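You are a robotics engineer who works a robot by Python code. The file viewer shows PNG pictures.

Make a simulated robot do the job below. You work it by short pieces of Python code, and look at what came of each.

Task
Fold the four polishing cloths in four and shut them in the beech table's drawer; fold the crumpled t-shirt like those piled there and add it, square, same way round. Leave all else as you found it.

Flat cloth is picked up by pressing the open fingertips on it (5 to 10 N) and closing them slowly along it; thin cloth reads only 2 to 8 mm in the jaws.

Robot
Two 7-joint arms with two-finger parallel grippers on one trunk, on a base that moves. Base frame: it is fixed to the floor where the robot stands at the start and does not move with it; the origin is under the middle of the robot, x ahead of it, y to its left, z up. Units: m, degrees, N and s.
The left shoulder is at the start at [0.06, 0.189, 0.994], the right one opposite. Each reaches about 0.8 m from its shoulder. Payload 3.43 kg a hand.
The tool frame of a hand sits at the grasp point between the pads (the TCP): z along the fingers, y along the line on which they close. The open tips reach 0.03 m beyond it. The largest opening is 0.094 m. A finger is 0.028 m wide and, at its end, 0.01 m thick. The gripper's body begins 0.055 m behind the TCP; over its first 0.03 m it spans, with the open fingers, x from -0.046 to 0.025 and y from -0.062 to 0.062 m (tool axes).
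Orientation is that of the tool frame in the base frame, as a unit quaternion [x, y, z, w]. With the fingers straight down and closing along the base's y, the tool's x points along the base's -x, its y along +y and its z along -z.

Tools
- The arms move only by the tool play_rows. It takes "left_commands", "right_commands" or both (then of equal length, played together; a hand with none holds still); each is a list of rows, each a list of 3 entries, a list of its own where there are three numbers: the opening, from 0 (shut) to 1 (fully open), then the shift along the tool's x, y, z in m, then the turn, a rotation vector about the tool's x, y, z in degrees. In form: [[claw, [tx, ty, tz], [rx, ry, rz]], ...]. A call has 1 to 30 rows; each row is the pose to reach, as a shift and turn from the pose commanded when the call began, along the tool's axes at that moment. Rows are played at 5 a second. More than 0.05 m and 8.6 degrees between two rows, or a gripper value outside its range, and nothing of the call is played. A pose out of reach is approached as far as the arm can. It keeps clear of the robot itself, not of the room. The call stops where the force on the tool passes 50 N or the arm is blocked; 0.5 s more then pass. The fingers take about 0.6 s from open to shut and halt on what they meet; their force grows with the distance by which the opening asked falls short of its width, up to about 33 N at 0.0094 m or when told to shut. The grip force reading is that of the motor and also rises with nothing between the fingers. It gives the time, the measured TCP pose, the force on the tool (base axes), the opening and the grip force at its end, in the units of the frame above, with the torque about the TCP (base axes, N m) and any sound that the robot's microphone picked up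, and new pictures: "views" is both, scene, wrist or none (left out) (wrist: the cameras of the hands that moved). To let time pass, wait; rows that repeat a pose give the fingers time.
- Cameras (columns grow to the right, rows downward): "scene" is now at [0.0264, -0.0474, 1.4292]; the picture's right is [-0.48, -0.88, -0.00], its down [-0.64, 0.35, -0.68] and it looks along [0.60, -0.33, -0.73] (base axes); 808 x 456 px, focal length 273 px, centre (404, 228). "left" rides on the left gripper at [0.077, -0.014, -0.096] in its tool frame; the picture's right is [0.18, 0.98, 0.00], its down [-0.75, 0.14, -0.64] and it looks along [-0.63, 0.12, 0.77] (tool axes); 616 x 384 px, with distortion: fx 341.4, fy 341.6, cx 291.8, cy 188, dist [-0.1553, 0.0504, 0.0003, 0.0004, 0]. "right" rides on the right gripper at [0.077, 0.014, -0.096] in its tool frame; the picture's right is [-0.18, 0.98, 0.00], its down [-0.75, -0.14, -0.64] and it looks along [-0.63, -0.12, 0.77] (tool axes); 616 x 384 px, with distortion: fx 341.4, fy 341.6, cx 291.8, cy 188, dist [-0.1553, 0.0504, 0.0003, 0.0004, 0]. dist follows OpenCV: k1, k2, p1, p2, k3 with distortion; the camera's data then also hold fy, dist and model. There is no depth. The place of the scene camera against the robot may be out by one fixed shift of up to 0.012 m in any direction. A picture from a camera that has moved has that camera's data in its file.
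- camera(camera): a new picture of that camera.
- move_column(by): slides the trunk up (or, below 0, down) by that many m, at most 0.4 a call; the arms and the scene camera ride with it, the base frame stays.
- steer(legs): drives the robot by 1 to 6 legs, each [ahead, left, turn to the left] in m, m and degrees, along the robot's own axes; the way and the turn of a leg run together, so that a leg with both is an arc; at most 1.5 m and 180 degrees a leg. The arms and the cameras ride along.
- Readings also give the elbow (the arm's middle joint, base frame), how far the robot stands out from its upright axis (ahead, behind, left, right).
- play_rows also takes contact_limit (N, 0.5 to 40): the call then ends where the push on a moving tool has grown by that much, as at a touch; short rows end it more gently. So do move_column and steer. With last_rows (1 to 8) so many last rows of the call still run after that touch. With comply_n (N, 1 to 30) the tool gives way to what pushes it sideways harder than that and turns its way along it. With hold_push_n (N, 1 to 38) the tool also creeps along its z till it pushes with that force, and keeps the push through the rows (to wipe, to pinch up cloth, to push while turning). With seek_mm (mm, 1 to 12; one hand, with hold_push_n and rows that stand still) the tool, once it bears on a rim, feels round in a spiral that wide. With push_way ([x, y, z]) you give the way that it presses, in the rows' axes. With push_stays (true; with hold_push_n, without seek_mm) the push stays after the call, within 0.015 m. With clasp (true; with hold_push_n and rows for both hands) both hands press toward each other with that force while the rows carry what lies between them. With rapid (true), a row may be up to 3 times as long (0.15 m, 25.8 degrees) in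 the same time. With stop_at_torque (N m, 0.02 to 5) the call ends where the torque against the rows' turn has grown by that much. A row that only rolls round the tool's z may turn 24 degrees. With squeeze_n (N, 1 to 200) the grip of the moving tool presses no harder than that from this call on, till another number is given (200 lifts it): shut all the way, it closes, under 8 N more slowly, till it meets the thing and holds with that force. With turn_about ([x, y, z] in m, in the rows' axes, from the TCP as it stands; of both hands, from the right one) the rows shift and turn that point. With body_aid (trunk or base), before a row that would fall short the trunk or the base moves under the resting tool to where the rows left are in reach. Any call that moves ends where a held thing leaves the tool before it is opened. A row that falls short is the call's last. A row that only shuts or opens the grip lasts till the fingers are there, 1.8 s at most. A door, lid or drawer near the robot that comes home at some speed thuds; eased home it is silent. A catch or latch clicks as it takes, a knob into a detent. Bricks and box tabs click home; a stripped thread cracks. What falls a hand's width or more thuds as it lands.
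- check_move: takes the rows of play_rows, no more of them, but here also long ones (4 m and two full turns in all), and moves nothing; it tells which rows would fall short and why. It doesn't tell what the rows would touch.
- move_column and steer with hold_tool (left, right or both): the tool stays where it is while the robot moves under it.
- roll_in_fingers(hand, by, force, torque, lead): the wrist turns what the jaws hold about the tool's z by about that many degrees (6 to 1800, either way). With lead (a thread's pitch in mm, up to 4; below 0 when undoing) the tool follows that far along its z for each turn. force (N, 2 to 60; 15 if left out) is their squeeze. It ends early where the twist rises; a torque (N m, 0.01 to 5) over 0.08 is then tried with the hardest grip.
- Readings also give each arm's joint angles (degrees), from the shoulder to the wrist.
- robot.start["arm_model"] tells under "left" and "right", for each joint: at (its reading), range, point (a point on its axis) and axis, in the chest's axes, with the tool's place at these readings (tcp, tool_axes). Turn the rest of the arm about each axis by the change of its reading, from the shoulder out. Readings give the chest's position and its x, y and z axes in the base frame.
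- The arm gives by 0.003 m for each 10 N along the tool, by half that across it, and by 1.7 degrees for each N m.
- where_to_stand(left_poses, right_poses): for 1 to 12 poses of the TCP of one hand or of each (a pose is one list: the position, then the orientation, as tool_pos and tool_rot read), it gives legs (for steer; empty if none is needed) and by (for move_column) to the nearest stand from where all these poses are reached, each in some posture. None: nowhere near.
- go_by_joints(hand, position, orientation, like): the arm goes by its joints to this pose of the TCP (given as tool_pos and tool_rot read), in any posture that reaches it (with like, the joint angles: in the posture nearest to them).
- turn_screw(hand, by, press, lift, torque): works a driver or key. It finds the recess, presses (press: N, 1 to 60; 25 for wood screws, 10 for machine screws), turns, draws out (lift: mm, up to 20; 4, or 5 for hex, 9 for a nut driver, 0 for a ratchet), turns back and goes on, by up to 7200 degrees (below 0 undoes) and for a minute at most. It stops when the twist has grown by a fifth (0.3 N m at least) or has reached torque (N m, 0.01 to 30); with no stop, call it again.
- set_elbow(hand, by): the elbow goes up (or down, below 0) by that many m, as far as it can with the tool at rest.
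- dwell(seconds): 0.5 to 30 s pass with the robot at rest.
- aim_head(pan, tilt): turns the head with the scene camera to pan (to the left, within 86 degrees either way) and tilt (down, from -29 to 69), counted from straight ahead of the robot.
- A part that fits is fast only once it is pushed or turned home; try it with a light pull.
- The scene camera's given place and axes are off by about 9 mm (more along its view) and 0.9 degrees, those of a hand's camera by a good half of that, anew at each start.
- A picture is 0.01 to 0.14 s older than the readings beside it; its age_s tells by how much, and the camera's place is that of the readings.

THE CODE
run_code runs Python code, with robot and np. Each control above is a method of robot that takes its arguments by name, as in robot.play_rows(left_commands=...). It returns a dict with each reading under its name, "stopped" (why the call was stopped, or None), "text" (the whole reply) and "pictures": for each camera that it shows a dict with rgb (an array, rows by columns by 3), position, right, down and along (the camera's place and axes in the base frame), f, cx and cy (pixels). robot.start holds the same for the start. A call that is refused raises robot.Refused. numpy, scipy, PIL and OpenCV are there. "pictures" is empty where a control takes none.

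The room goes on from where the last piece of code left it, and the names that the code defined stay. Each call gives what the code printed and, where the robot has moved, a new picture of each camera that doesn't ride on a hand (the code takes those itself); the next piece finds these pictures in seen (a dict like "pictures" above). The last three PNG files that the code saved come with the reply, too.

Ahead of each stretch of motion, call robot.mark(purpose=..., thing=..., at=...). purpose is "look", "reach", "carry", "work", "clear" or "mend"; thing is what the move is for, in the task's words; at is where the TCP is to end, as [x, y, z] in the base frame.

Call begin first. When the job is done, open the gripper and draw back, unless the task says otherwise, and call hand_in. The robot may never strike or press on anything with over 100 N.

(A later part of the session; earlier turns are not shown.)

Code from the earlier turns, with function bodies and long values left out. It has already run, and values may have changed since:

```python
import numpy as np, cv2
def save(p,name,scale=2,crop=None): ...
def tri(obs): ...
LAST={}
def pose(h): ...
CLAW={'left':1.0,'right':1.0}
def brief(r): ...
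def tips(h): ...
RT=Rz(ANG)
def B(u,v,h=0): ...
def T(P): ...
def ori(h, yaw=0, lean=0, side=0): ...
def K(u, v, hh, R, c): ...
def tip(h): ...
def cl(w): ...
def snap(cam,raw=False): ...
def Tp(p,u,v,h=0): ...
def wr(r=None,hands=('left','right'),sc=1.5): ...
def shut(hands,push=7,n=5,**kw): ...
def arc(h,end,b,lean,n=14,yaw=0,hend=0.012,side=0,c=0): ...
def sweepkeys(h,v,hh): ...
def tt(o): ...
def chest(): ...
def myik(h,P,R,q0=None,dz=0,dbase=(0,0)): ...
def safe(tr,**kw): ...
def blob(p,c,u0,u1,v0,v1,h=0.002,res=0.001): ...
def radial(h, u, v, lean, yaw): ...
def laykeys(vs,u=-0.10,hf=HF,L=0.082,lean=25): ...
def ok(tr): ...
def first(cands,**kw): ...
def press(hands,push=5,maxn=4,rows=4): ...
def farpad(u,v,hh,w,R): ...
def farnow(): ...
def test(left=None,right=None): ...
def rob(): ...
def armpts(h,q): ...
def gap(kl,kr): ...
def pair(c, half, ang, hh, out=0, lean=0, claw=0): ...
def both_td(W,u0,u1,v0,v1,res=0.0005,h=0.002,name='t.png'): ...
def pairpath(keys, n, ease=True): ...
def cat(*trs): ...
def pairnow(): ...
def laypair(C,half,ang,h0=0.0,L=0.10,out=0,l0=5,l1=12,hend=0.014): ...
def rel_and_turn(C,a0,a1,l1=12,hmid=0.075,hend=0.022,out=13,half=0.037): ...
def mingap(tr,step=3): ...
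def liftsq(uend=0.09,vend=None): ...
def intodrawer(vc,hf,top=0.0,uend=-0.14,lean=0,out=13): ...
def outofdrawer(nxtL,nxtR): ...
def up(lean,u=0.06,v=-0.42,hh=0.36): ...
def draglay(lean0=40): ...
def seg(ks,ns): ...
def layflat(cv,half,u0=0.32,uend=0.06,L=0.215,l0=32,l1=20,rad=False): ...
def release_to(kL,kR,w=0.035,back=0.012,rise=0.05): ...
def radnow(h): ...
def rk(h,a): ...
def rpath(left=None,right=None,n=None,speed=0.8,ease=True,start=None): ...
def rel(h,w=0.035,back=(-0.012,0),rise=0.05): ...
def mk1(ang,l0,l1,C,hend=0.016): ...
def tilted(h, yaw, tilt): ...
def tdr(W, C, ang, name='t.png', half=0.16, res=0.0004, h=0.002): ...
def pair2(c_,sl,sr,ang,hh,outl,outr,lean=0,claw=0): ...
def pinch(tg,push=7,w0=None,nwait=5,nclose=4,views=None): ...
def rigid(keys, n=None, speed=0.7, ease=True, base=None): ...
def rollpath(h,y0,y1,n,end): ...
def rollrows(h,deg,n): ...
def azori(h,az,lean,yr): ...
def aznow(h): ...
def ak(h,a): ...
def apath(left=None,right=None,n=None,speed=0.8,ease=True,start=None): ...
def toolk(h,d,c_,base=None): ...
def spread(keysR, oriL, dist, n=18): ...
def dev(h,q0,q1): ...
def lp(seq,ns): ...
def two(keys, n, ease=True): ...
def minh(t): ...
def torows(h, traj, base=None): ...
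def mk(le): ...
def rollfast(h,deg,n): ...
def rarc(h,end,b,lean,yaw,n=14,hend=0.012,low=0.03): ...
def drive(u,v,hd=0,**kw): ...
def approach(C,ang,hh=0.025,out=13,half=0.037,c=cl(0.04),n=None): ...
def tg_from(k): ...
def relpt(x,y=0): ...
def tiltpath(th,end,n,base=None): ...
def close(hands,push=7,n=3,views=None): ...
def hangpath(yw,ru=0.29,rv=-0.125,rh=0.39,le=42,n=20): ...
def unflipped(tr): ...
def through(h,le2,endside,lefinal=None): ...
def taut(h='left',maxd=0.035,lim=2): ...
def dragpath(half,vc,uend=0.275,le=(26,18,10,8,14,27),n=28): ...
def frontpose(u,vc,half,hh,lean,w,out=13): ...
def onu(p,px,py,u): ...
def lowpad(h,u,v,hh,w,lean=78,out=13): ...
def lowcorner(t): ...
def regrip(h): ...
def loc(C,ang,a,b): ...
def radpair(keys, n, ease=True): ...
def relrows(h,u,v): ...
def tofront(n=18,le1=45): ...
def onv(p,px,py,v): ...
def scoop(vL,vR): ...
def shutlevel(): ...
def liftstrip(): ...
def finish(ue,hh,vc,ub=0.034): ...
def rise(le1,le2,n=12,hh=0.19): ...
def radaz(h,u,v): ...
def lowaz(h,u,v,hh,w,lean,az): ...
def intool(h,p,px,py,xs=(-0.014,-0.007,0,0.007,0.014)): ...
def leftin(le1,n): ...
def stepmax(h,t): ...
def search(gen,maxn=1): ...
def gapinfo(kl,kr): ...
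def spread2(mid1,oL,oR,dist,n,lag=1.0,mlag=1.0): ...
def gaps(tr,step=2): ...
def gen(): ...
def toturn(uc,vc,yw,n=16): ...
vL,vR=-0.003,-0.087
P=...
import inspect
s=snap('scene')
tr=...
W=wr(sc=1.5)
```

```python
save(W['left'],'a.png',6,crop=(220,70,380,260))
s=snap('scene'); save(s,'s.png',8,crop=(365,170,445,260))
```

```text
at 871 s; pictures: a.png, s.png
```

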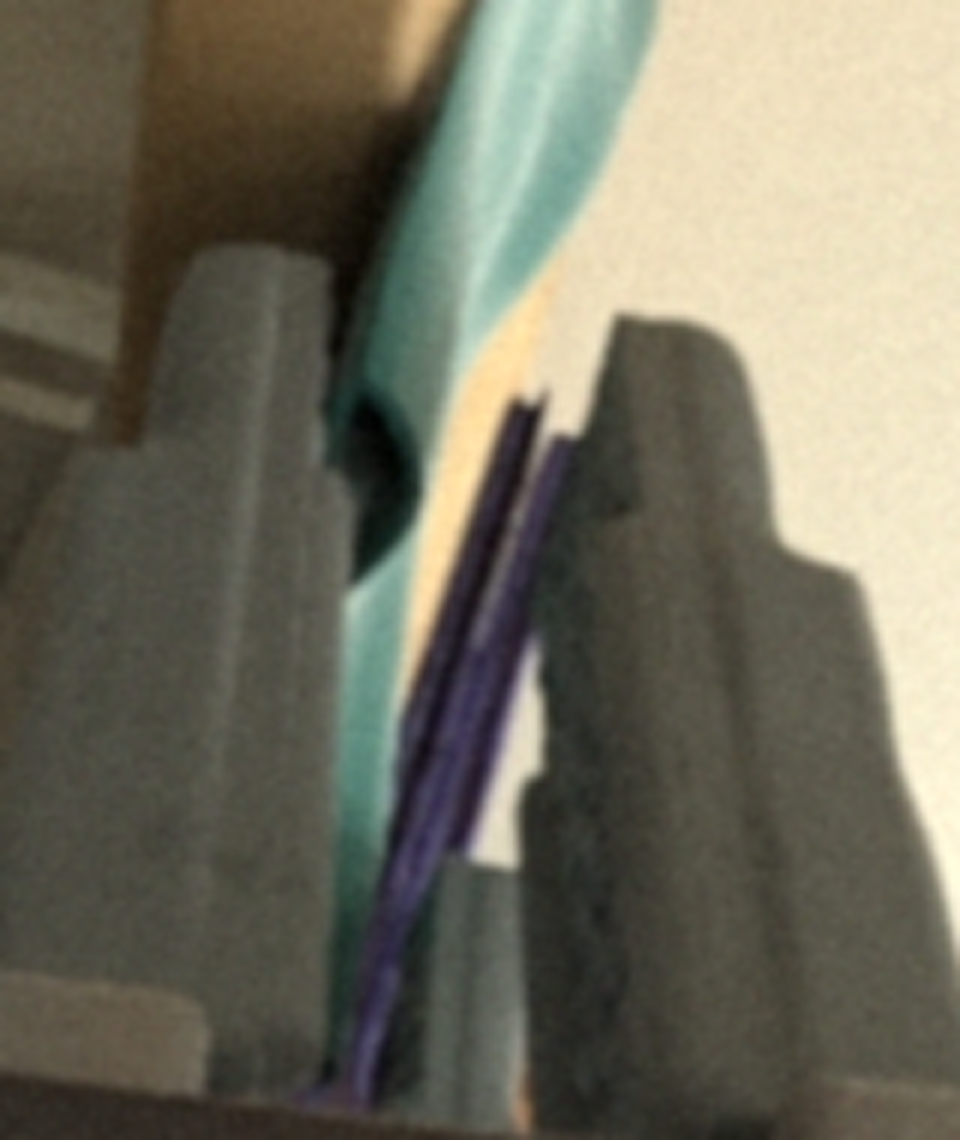

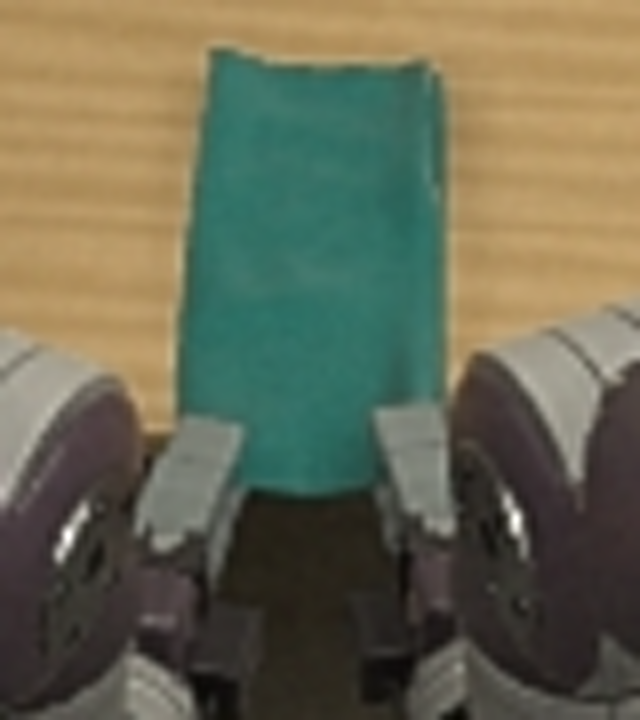

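```python
robot.mark(purpose='reach',thing='teal polishing cloth',at=[float(x) for x in pose('left')[0]])
r=shutlevel(); W=wr(r)
print(tip('left'),tip('right'))
```

```text
t=872.6 stop=None 
 left p=[ 0.6084 -0.0254  0.8144] F=[0.0, -0.8, 0.7] w=0.0026 g=32.7 q=[-23.5, 65.0, 59.3, 65.0, 9.4, -87.6, -86.0]
 right p=[ 0.6082 -0.1211  0.8142] F=[-0.9, 0.9, 0.2] w=0.0026 g=32.9 q=[-21.6, 65.8, 57.2, 66.5, 8.7, -87.5, -85.7] 
 base [0.1224, -0.0346, -4.3] chest [0.1267, -0.0325, 1.18] out [0.52, 0.25, 0.28, 0.27] left joints allow a turn about the tool's z of: [80.0, -260.0] right joints allow a turn about the tool's z of: [260.0, -80.0]
[-0.0124 -0.0045  0.0064] [-0.0043 -0.0864  0.006 ]
at 873 s; pictures: scene, w.png
```

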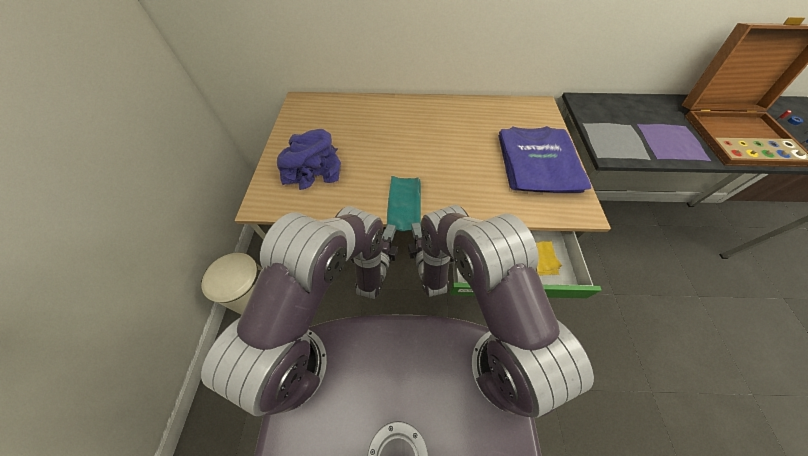

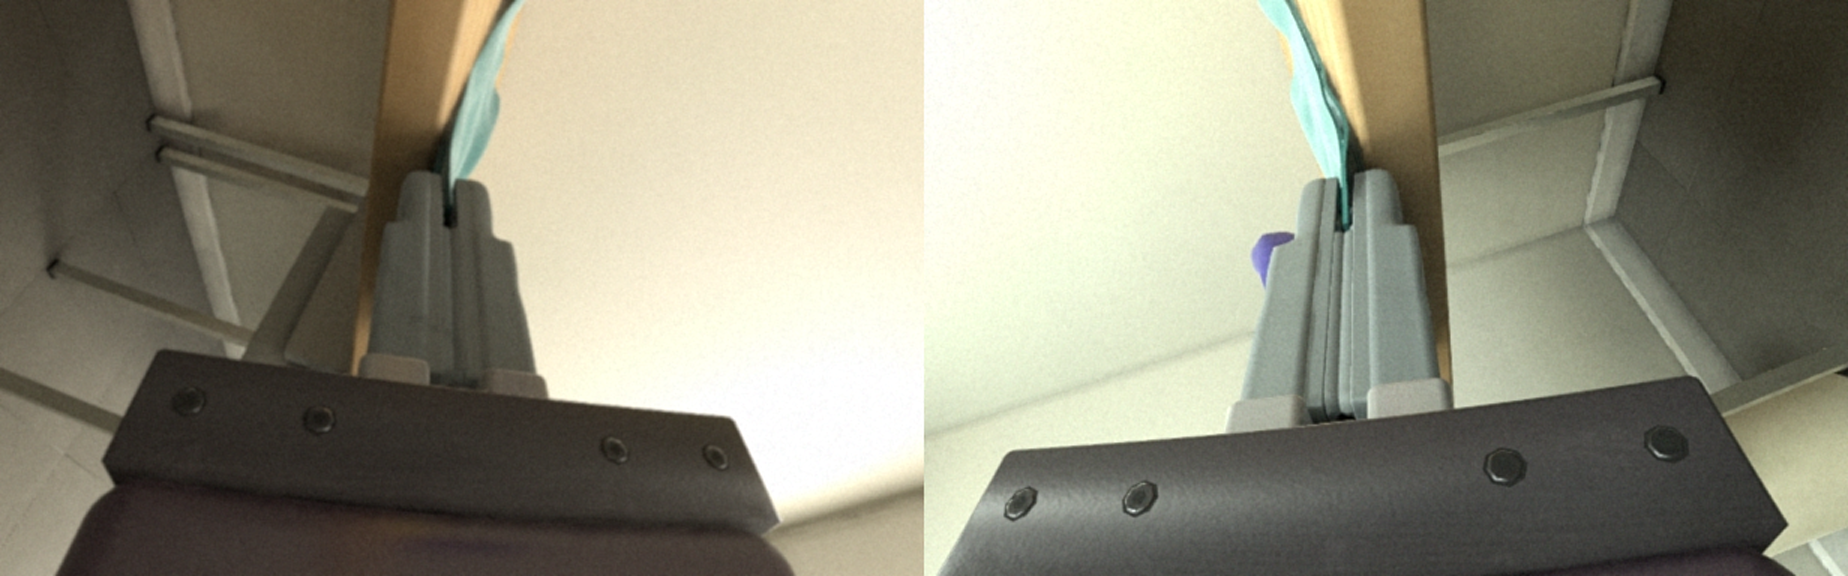

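```python
OFF=0.004
def offs(tr):
    return {h:[(P+(-OFF if h=='left' else OFF)*np.array([R[0,2],R[1,2],R[2,2]])*1.0,R,c) for P,R,c in t] for h,t in tr.items()}
def pn0():
    ts=[]
    for h in('left','right'):
        P,R=pose(h);ts.append(T(P+(0.03+(OFF if h=='left' else -OFF))*R[:,2]))
    a,b=ts
    return [(a[0]+b[0])/2,(a[1]+b[1])/2,(a[1]-b[1])/2,0,(a[2]+b[2])/2]
pn=pn0();print(pn);vc=pn[1];hf=pn[2]
ks=[pn+[13,78,0],[0.005,vc,hf,0,0.06,13,72,0],[0.025,vc,hf,0,0.15,13,62,0],[0.015,vc,hf,0,0.23,13,52,0],[-0.045,vc,hf,0,0.25,13,47,0],[-0.165,vc,hf,0,0.225,13,40,0]]
robot.mark(purpose='carry',thing='teal polishing cloth',at=[float(x) for x in B(-0.18,vc,0.25)])
r=safe(offs(pairpath(ks,20)),views='wrist')
W=wr(r)
```

```text
[np.float64(-0.008365641451743414), np.float64(-0.046338026740351056), np.float64(0.0409252956303263), 0, np.float64(0.006175622324988974)]
t=877.6 stop=None 
 left p=[ 0.4635 -0.0107  1.052 ] F=[0.1, -0.8, 0.2] w=0.0026 g=32.6 q=[-32.2, -11.4, 41.6, 136.4, 15.5, -29.0, -80.0]
 right p=[ 0.4591 -0.1069  1.045 ] F=[-0.6, 0.9, 0.0] w=0.0026 g=32.3 q=[-32.6, -10.8, 43.6, 134.8, 19.1, -29.9, -81.5] 
 base [0.1224, -0.0346, -4.3] chest [0.125, -0.0322, 1.184] out [0.37, 0.25, 0.28, 0.28] left joints allow a turn about the tool's z of: [90.0, -250.0] right joints allow a turn about the tool's z of: [250.0, -90.0]
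tips [-0.1678 -0.0028  0.2277] [-0.1638 -0.0855  0.2206]
at 878 s; pictures: scene, w.png
```

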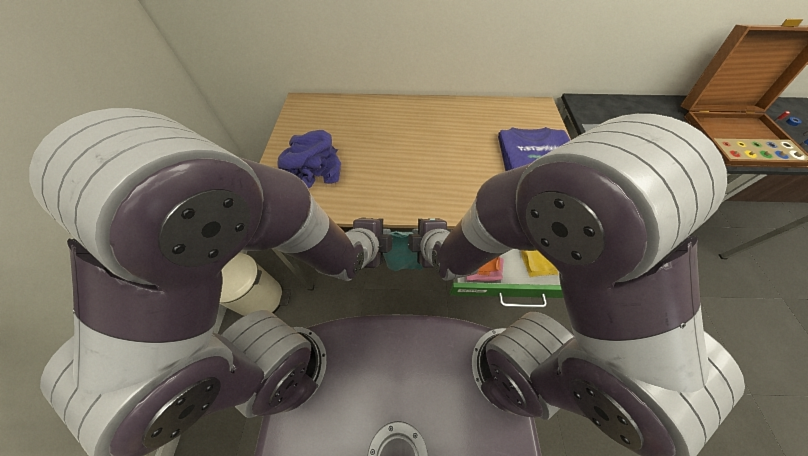

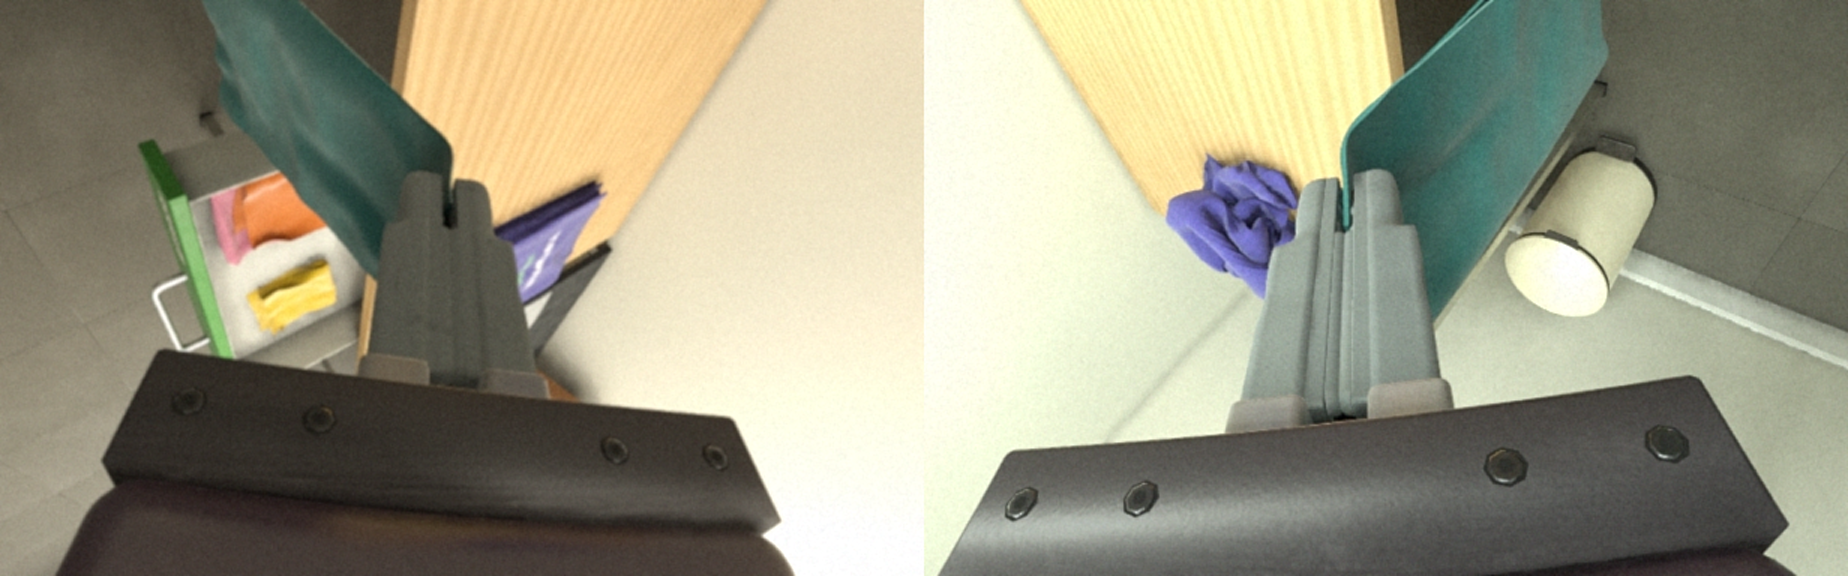

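```python
robot.mark(purpose='carry',thing='teal polishing cloth',at=[float(x) for x in B(-0.18,-0.546,0.25)])
r=drive(-0.524,-0.548);brief(r)
W=wr(); s=snap('scene'); save(s,'s.png',5,crop=(320,190,490,310))
print(pn0())
```

```text
stopped None rob [-0.5211 -0.5286  0.2   ]
t=881.2 stop=None 
 left p=[ 0.4227 -0.4934  1.0525] F=[0.1, -0.8, 0.5] w=0.0026 g=32.7 q=[-32.4, -11.5, 41.5, 136.5, 15.8, -29.0, -80.1]
 right p=[ 0.4185 -0.5902  1.0456] F=[-0.6, 1.0, -0.3] w=0.0026 g=33.0 q=[-32.3, -11.0, 43.6, 134.8, 18.7, -29.7, -81.5] 
 base [0.0839, -0.5123, -4.8] chest [0.0847, -0.5106, 1.184] out [0.37, 0.25, 0.28, 0.28]
[np.float64(-0.16428133174328752), np.float64(-0.5299793817814016), np.float64(0.041560106958184295), 0, np.float64(0.22471057813245326)]
at 881 s; pictures: scene, w.png, s.png
```

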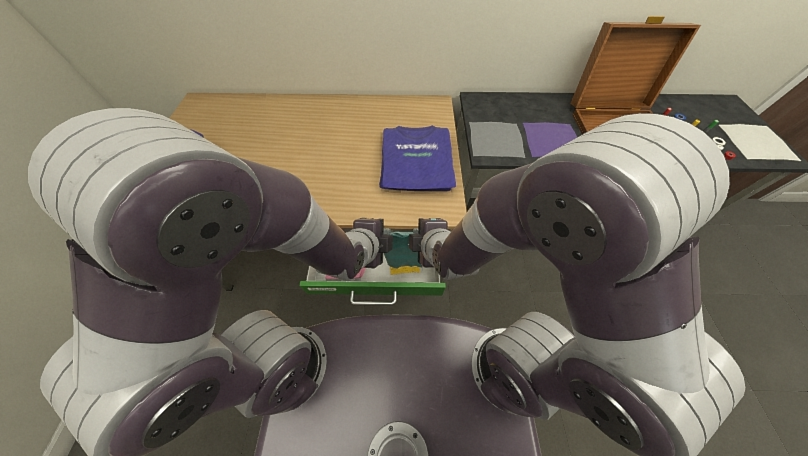

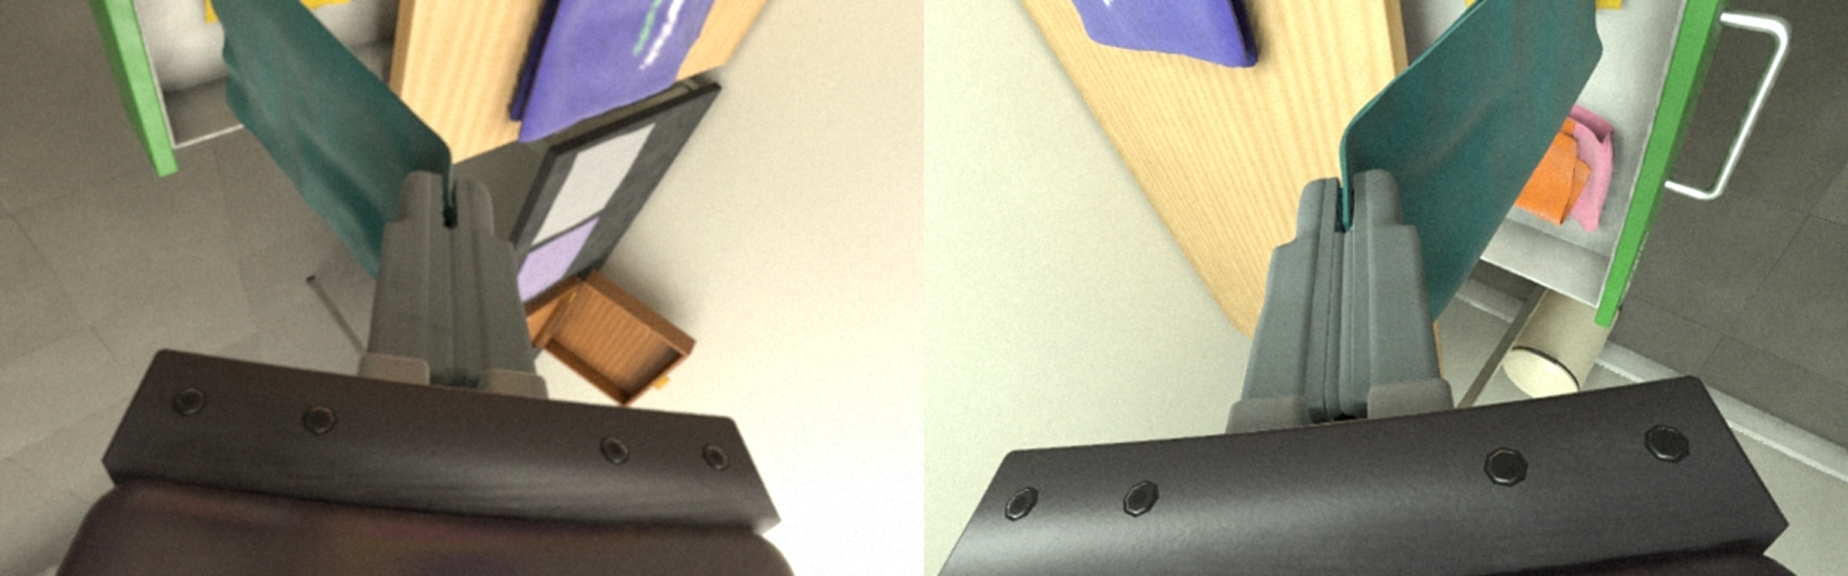

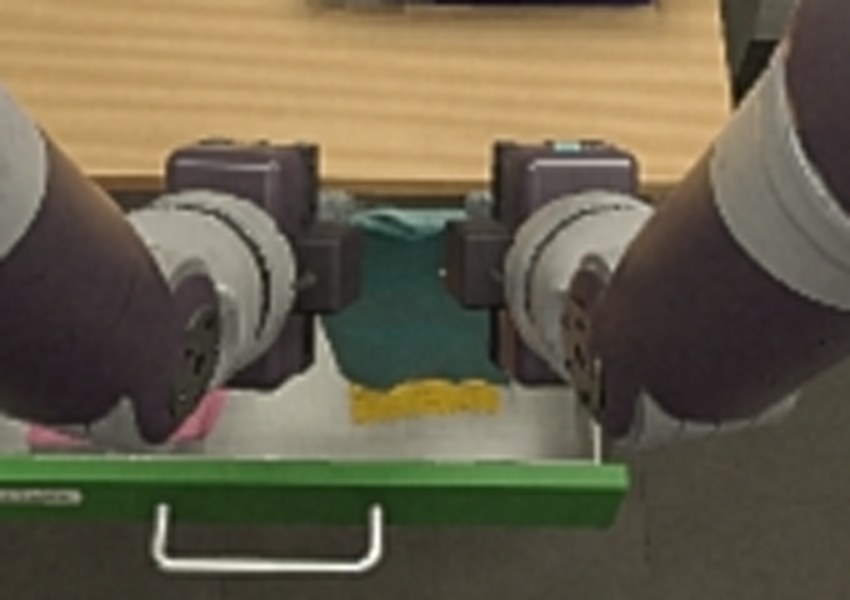

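```python
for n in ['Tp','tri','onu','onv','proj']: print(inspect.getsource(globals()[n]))
print(Tp(s,(320+352/5,190+422/5),-0.095),Tp(s,(320+499/5,190+412/5),-0.095))
print('panel', Tp(s,(320+627/5,190+466/5),-0.0225), 'table corner',Tp(s,(466,227),0))
print('end R', tri([(s,(320+495/5,190+385/5)),(W['left'],(228/1.5,103/1.5))]) if True else 0)
```

```text
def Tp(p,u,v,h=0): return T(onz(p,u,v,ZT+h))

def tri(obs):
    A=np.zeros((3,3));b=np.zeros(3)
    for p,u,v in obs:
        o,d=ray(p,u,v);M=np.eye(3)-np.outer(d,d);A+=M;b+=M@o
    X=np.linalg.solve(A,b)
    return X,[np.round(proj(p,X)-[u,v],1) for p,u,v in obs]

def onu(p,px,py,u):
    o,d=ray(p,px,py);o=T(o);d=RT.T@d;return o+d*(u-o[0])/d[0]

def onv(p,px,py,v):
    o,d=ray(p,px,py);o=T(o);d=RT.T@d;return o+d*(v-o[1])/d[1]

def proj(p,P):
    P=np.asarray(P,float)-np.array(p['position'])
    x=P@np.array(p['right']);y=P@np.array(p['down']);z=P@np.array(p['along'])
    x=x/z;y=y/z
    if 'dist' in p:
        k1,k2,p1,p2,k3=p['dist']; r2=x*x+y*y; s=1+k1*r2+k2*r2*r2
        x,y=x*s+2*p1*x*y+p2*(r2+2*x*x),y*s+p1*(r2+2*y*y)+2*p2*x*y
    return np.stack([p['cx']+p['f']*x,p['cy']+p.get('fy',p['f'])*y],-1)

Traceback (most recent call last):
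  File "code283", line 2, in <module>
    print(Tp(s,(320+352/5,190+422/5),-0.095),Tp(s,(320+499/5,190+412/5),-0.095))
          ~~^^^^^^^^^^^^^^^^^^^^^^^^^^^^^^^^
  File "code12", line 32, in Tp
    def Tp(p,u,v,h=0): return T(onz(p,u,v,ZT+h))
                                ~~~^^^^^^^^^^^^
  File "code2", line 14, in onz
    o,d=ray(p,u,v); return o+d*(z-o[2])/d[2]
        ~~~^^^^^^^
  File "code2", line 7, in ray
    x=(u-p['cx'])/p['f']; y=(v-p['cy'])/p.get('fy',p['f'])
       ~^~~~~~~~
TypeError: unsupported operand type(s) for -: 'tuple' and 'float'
at 881 s; pictures: none, as the robot has not moved
```

```python
print(Tp(s,320+352/5,190+422/5,-0.095),Tp(s,320+499/5,190+412/5,-0.095))
print('panel', Tp(s,320+627/5,190+466/5,-0.0225), 'table corner',Tp(s,466,227,0))
X,e=tri([(s,320+495/5,190+385/5),(W['left'],228/1.5,103/1.5)]);print(T(X),e)
X,e=tri([(s,320+348/5,190+380/5),(W['right'],(1602-924)/1.5,50/1.5)]);print(T(X),e)
```

```text
[-0.1465 -0.4898 -0.095 ] [-0.1387 -0.5929 -0.095 ]
panel [-0.2043 -0.6684 -0.0225] table corner [-0.0091 -0.7518  0.    ]
[-0.1635 -0.5844  0.0271] [array([ 0.3, -2.1]), array([-7.4, -0.5])]
[-0.1487 -0.4911 -0.0284] [array([0.4, 1.4]), array([-5.1,  1.2])]
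at 881 s; pictures: none, as the robot has not moved
```

```python
pn=pn0();hf=0.041;vc=-0.541
ks=[pn+[13,40,0]]+[[u,vc,hf,0,h_,13,le,0] for u,h_,le in [(-0.150,0.17,37),(-0.142,0.138,35),(-0.108,0.124,35),(-0.077,0.097,35),(-0.049,0.067,34),(-0.028,0.042,33)]]
robot.mark(purpose='work',thing='teal polishing cloth',at=[float(x) for x in B(-0.04,vc,0.065)])
r=safe(offs(pairpath(ks,18)),views='wrist')
W=wr(r); s=snap('scene'); save(s,'s.png',5,crop=(320,190,490,310))
```

```text
t=885.4 stop=None 
 left p=[ 0.5606 -0.5183  0.8712] F=[0.1, -0.4, 0.5] w=0.0026 g=33.3 q=[-19.5, 34.7, 47.1, 90.4, -4.6, -27.5, -69.9]
 right p=[ 0.5564 -0.6147  0.8652] F=[-0.9, 0.8, 0.2] w=0.0026 g=32.7 q=[-14.6, 34.2, 49.9, 88.7, -10.3, -28.4, -68.7] 
 base [0.0838, -0.5124, -4.8] chest [0.0862, -0.5119, 1.1841] out [0.51, 0.25, 0.27, 0.27] left joints allow a turn about the tool's z of: [100.0, -240.0] right joints allow a turn about the tool's z of: [240.0, -100.0]
tips [-0.0298 -0.4998  0.0447] [-0.0255 -0.5826  0.0387]
at 885 s; pictures: scene, w.png, s.png
```

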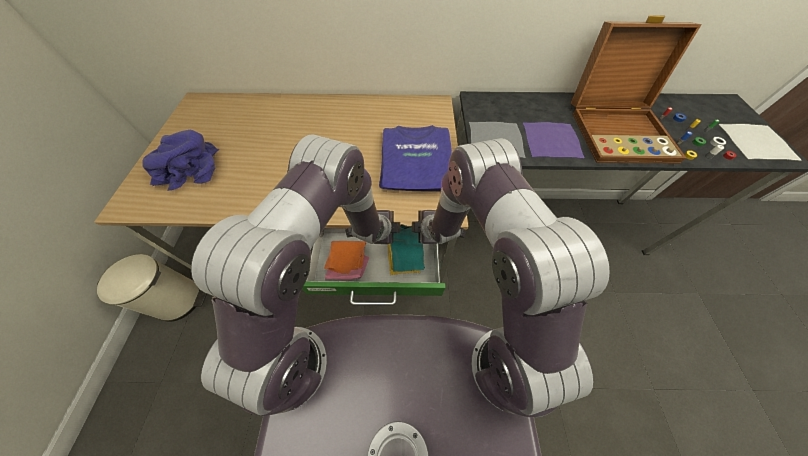

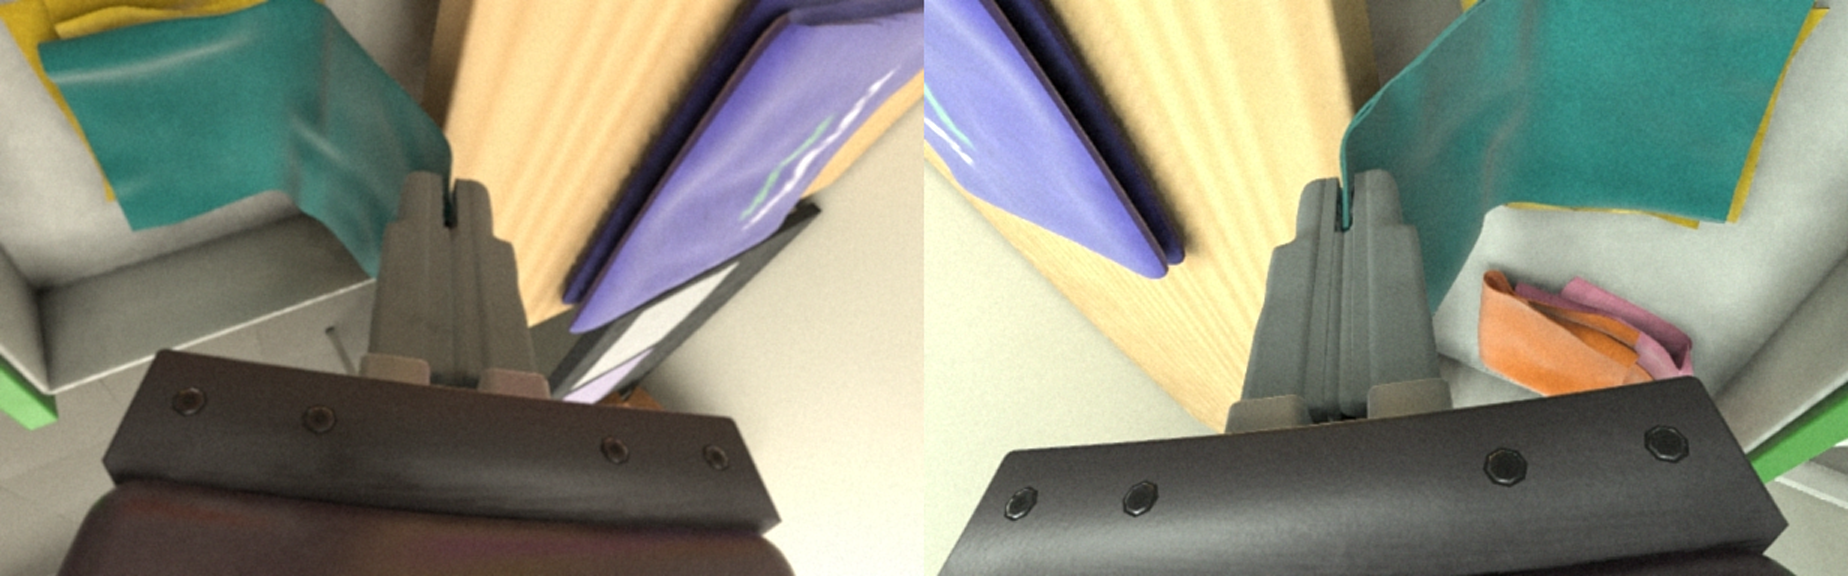

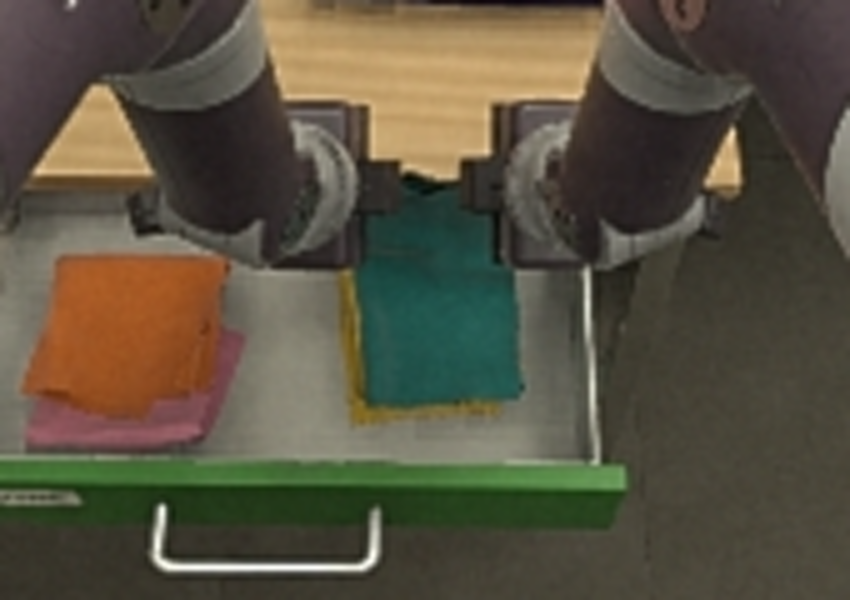

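```python
print(Tp(s,320+366/5,190+405/5,-0.087),Tp(s,320+524/5,190+397/5,-0.087))
pn=pn0();vc=-0.545
ks=[pn+[13,33,0]]+[[u,vc,hf,0,h_,13,le,0] for u,h_,le in [(-0.027,0.014,31),(-0.05,-0.016,25),(-0.07,-0.042,19),(-0.085,-0.056,17)]]
robot.mark(purpose='work',thing='teal polishing cloth',at=[float(x) for x in B(-0.09,vc,-0.03)])
r=safe(offs(pairpath(ks,10)),views='wrist')
W=wr(r); W['scene']=snap('scene'); both_td(W,-0.22,0.03,-0.66,-0.42,0.0004,h=-0.087)
```

```text
[-0.1363 -0.4995 -0.087 ] [-0.1299 -0.6101 -0.087 ]
t=887.8 stop=None 
 left p=[ 0.5116 -0.5181  0.7781] F=[-0.1, -0.9, 0.8] w=0.0026 g=33.1 q=[-20.3, 50.8, 43.3, 83.2, -19.1, -18.8, -52.2]
 right p=[ 0.5055 -0.6127  0.7702] F=[-0.6, 0.6, 0.2] w=0.0026 g=32.8 q=[-14.4, 51.0, 45.5, 82.2, -24.5, -20.2, -52.9] 
 base [0.0838, -0.5124, -4.8] chest [0.086, -0.512, 1.1841] out [0.46, 0.25, 0.27, 0.27] left joints allow a turn about the tool's z of: [220.0, -220.0] right joints allow a turn about the tool's z of: [230.0, -200.0]
tips [-0.0858 -0.5037 -0.0518] [-0.0837 -0.5852 -0.0597]
at 888 s; pictures: scene, w.png, t.png
```

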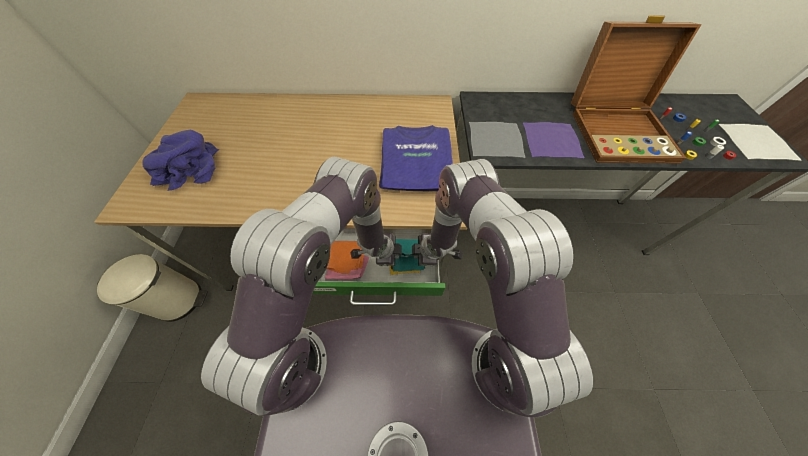

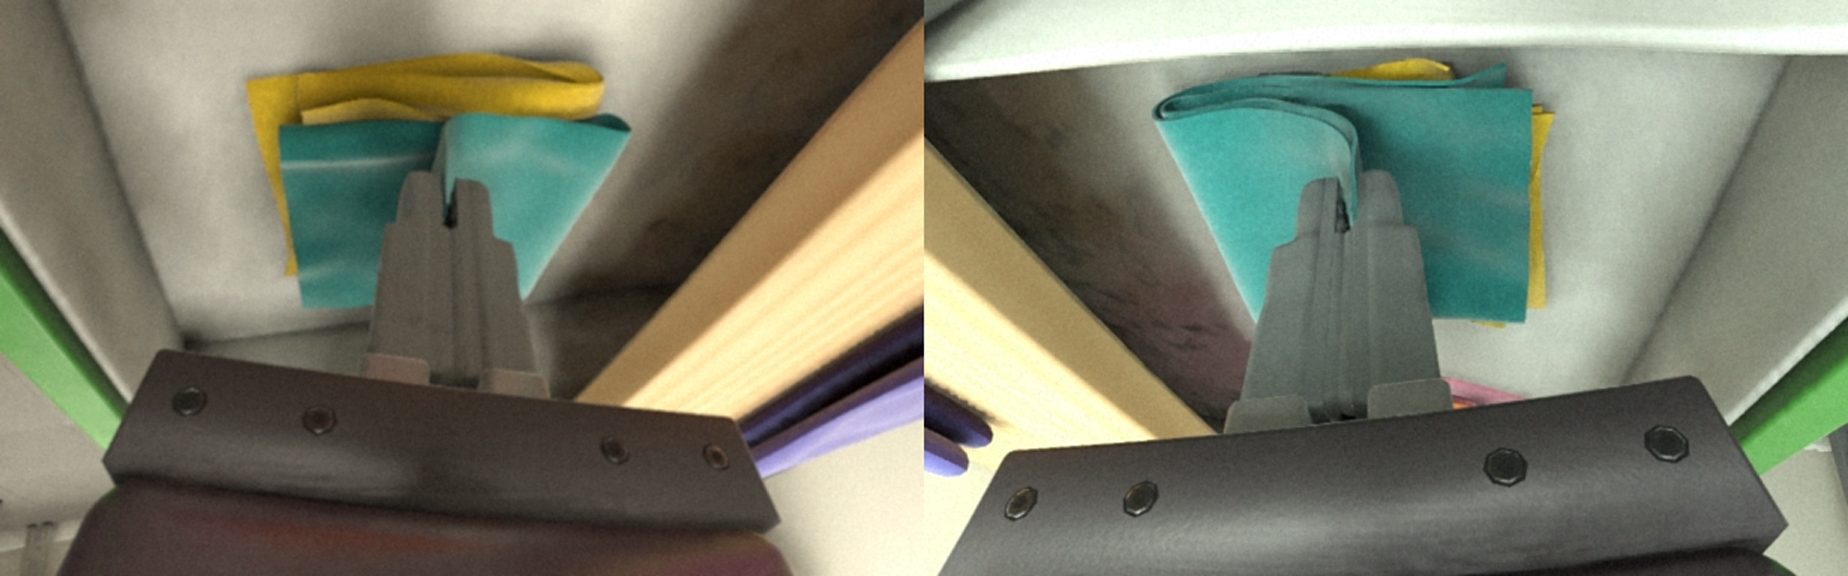

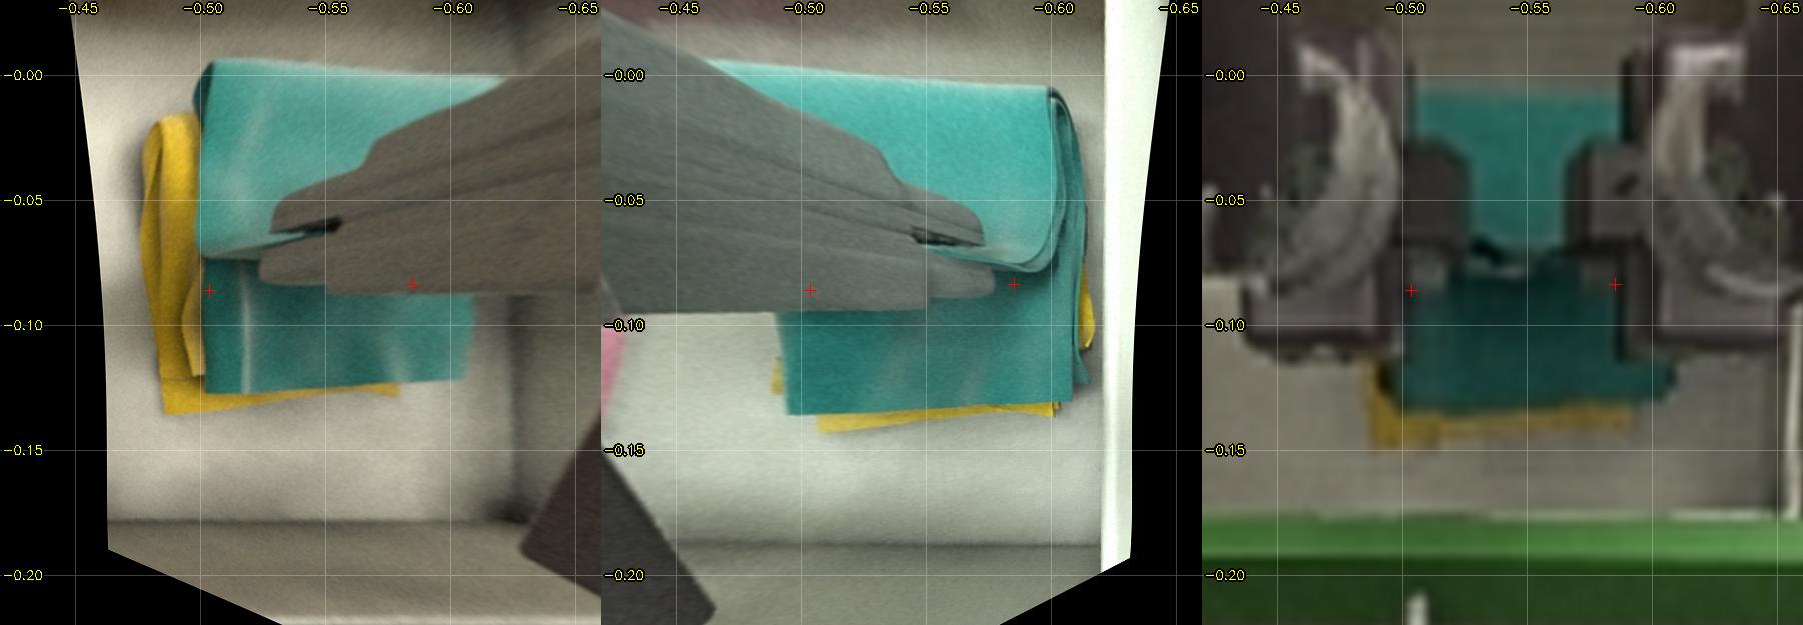

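```python
pn=pn0();vc=-0.551;ue=-0.112;hh=-0.069;ub=0.034;c=cl(0.026)
a=pairpath([pn+[13,17,0],[(pn[0]+ue)/2-0.002,vc,hf,0,(pn[4]+hh)/2,13,15,0],[ue,vc,hf,0,hh,13,14,0]],4,False)
b=pairpath([[ue,vc,hf,0,hh,13,14,0],[ue-0.002,vc,hf,0,hh-0.001,13,12,cl(0.014)],[ue-0.011,vc,hf,0,hh-0.001,13,9,c]],4,False)
d=pairpath([[ue-0.011,vc,hf,0,hh-0.001,13,9,c],[ue-ub,vc,hf,0,hh-0.001,13,5,c],[ue-ub-0.003,vc,hf,0,hh+0.012,13,7,c],[ue-ub+0.005,vc,hf,0,hh+0.05,13,15,c]],7,False)
eu=RT@np.array([1,0,0.])
def blend(tr,fs):
    out={}
    for h,t in tr.items():
        sg=-1 if h=='left' else 1
        out[h]=[(P+sg*OFF*((1-f)*R[:,2]+f*eu),R,c_) for (P,R,c_),f in zip(t,fs)]
    return out
a=blend(a,[.25,.5,.75,1]);bd=cat(b,d);bd=blend(bd,[1]*len(bd['left']))
print(lowcorner(cat(a,bd)['left']))
robot.mark(purpose='work',thing='teal polishing cloth',at=[float(x) for x in a['right'][-1][0]])
r=safe(a,views='wrist')
W=wr(r); both_td(W,-0.22,0.03,-0.66,-0.42,0.0004,h=-0.085)
```

```text
[np.float64(0.044), np.float64(0.014), np.float64(-0.005), np.float64(-0.009), np.float64(-0.008), np.float64(-0.007), np.float64(-0.005), np.float64(-0.003), np.float64(-0.001), np.float64(0.002), np.float64(0.011), np.float64(0.019), np.float64(0.026), np.float64(0.033), np.float64(0.04)]
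t=889.2 stop=None 
 left p=[ 0.4826 -0.5218  0.7611] F=[0.3, -0.8, 0.9] w=0.0026 g=32.7 q=[-22.2, 52.9, 43.8, 83.9, -21.2, -19.8, -48.7]
 right p=[ 0.4816 -0.6173  0.7611] F=[-0.8, 0.7, -0.1] w=0.0026 g=33.2 q=[-13.7, 51.7, 45.8, 84.1, -27.4, -20.5, -50.6] 
 base [0.0838, -0.5124, -4.8] chest [0.0859, -0.5121, 1.1841] out [0.44, 0.25, 0.27, 0.27] left joints allow a turn about the tool's z of: [210.0, -220.0] right joints allow a turn about the tool's z of: [230.0, -200.0]
tips [-0.1161 -0.5101 -0.0693] [-0.1087 -0.5918 -0.0693]
at 889 s; pictures: scene, w.png, t.png
```

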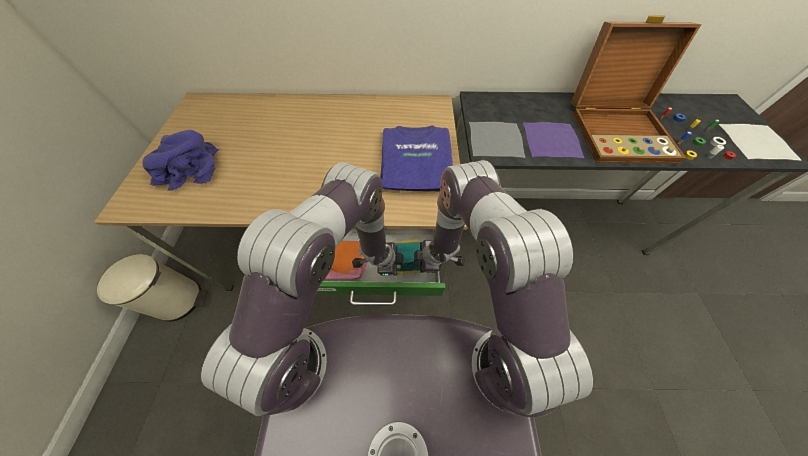

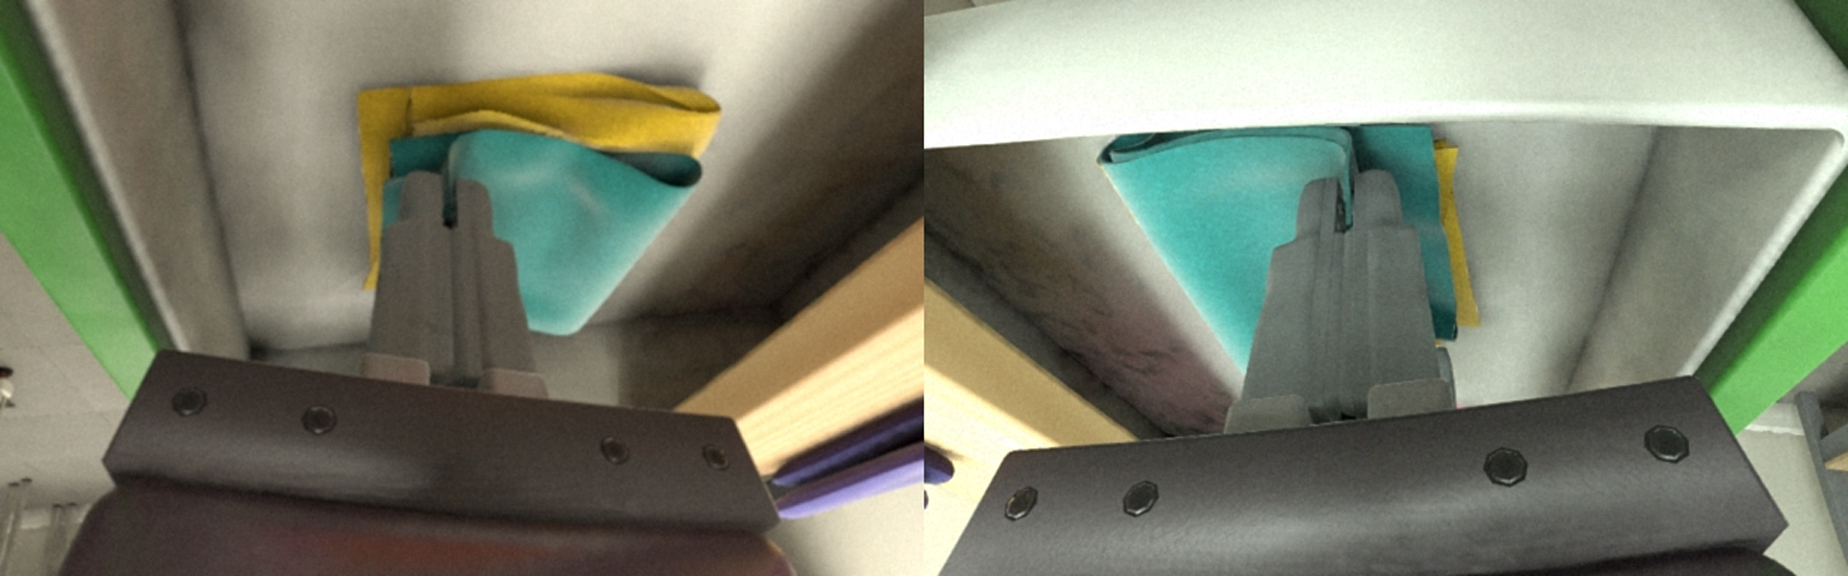

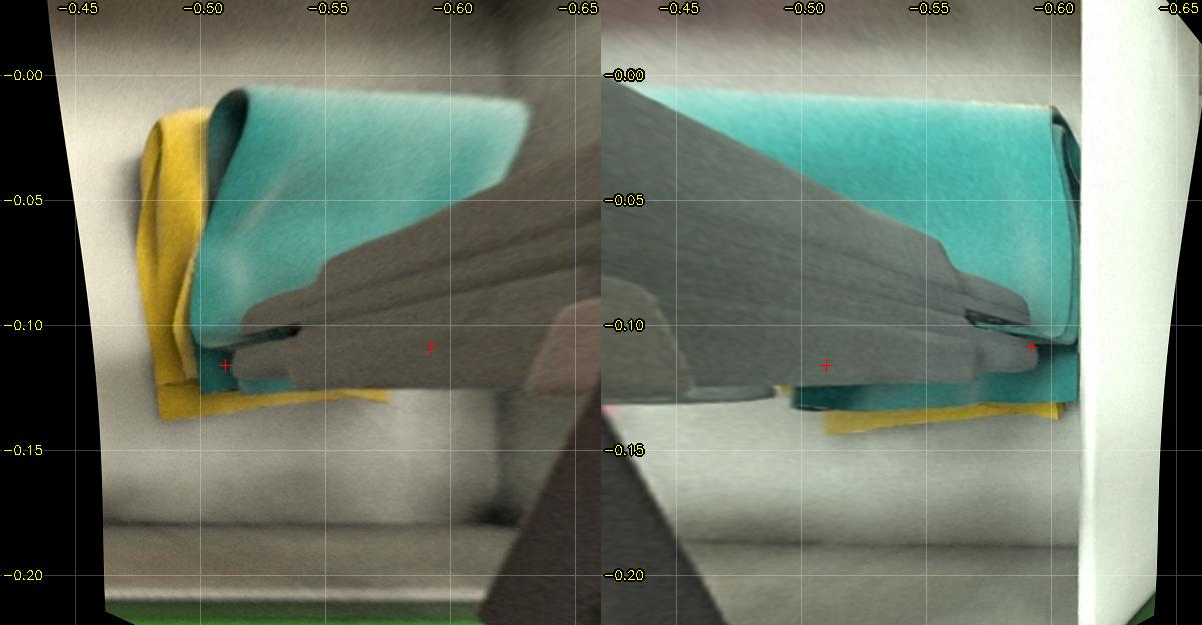

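```python
robot.mark(purpose='clear',thing='teal polishing cloth',at=[float(x) for x in bd['right'][-1][0]])
r=safe(bd,views='wrist')
W=wr(r); W['scene']=snap('scene'); both_td(W,-0.22,0.03,-0.66,-0.42,0.0004,h=-0.083)
```

```text
t=892.1 stop=None 
 left p=[ 0.4531 -0.5188  0.8118] F=[-0.4, -0.8, 0.5] w=0.0248 g=0.0 q=[-24.7, 39.6, 48.4, 94.9, -15.1, -22.6, -51.8]
 right p=[ 0.4538 -0.6156  0.811 ] F=[-0.9, 0.9, -0.5] w=0.0248 g=0.1 q=[-15.0, 38.2, 50.9, 94.7, -22.7, -23.1, -54.2] 
 base [0.0838, -0.5124, -4.8] chest [0.0853, -0.5121, 1.1841] out [0.41, 0.25, 0.28, 0.27] left joints allow a turn about the tool's z of: [170.0, -220.0] right joints allow a turn about the tool's z of: [230.0, -170.0]
tips [-0.1452 -0.5097 -0.0184] [-0.1361 -0.5926 -0.0193]
at 892 s; pictures: scene, w.png, t.png
```

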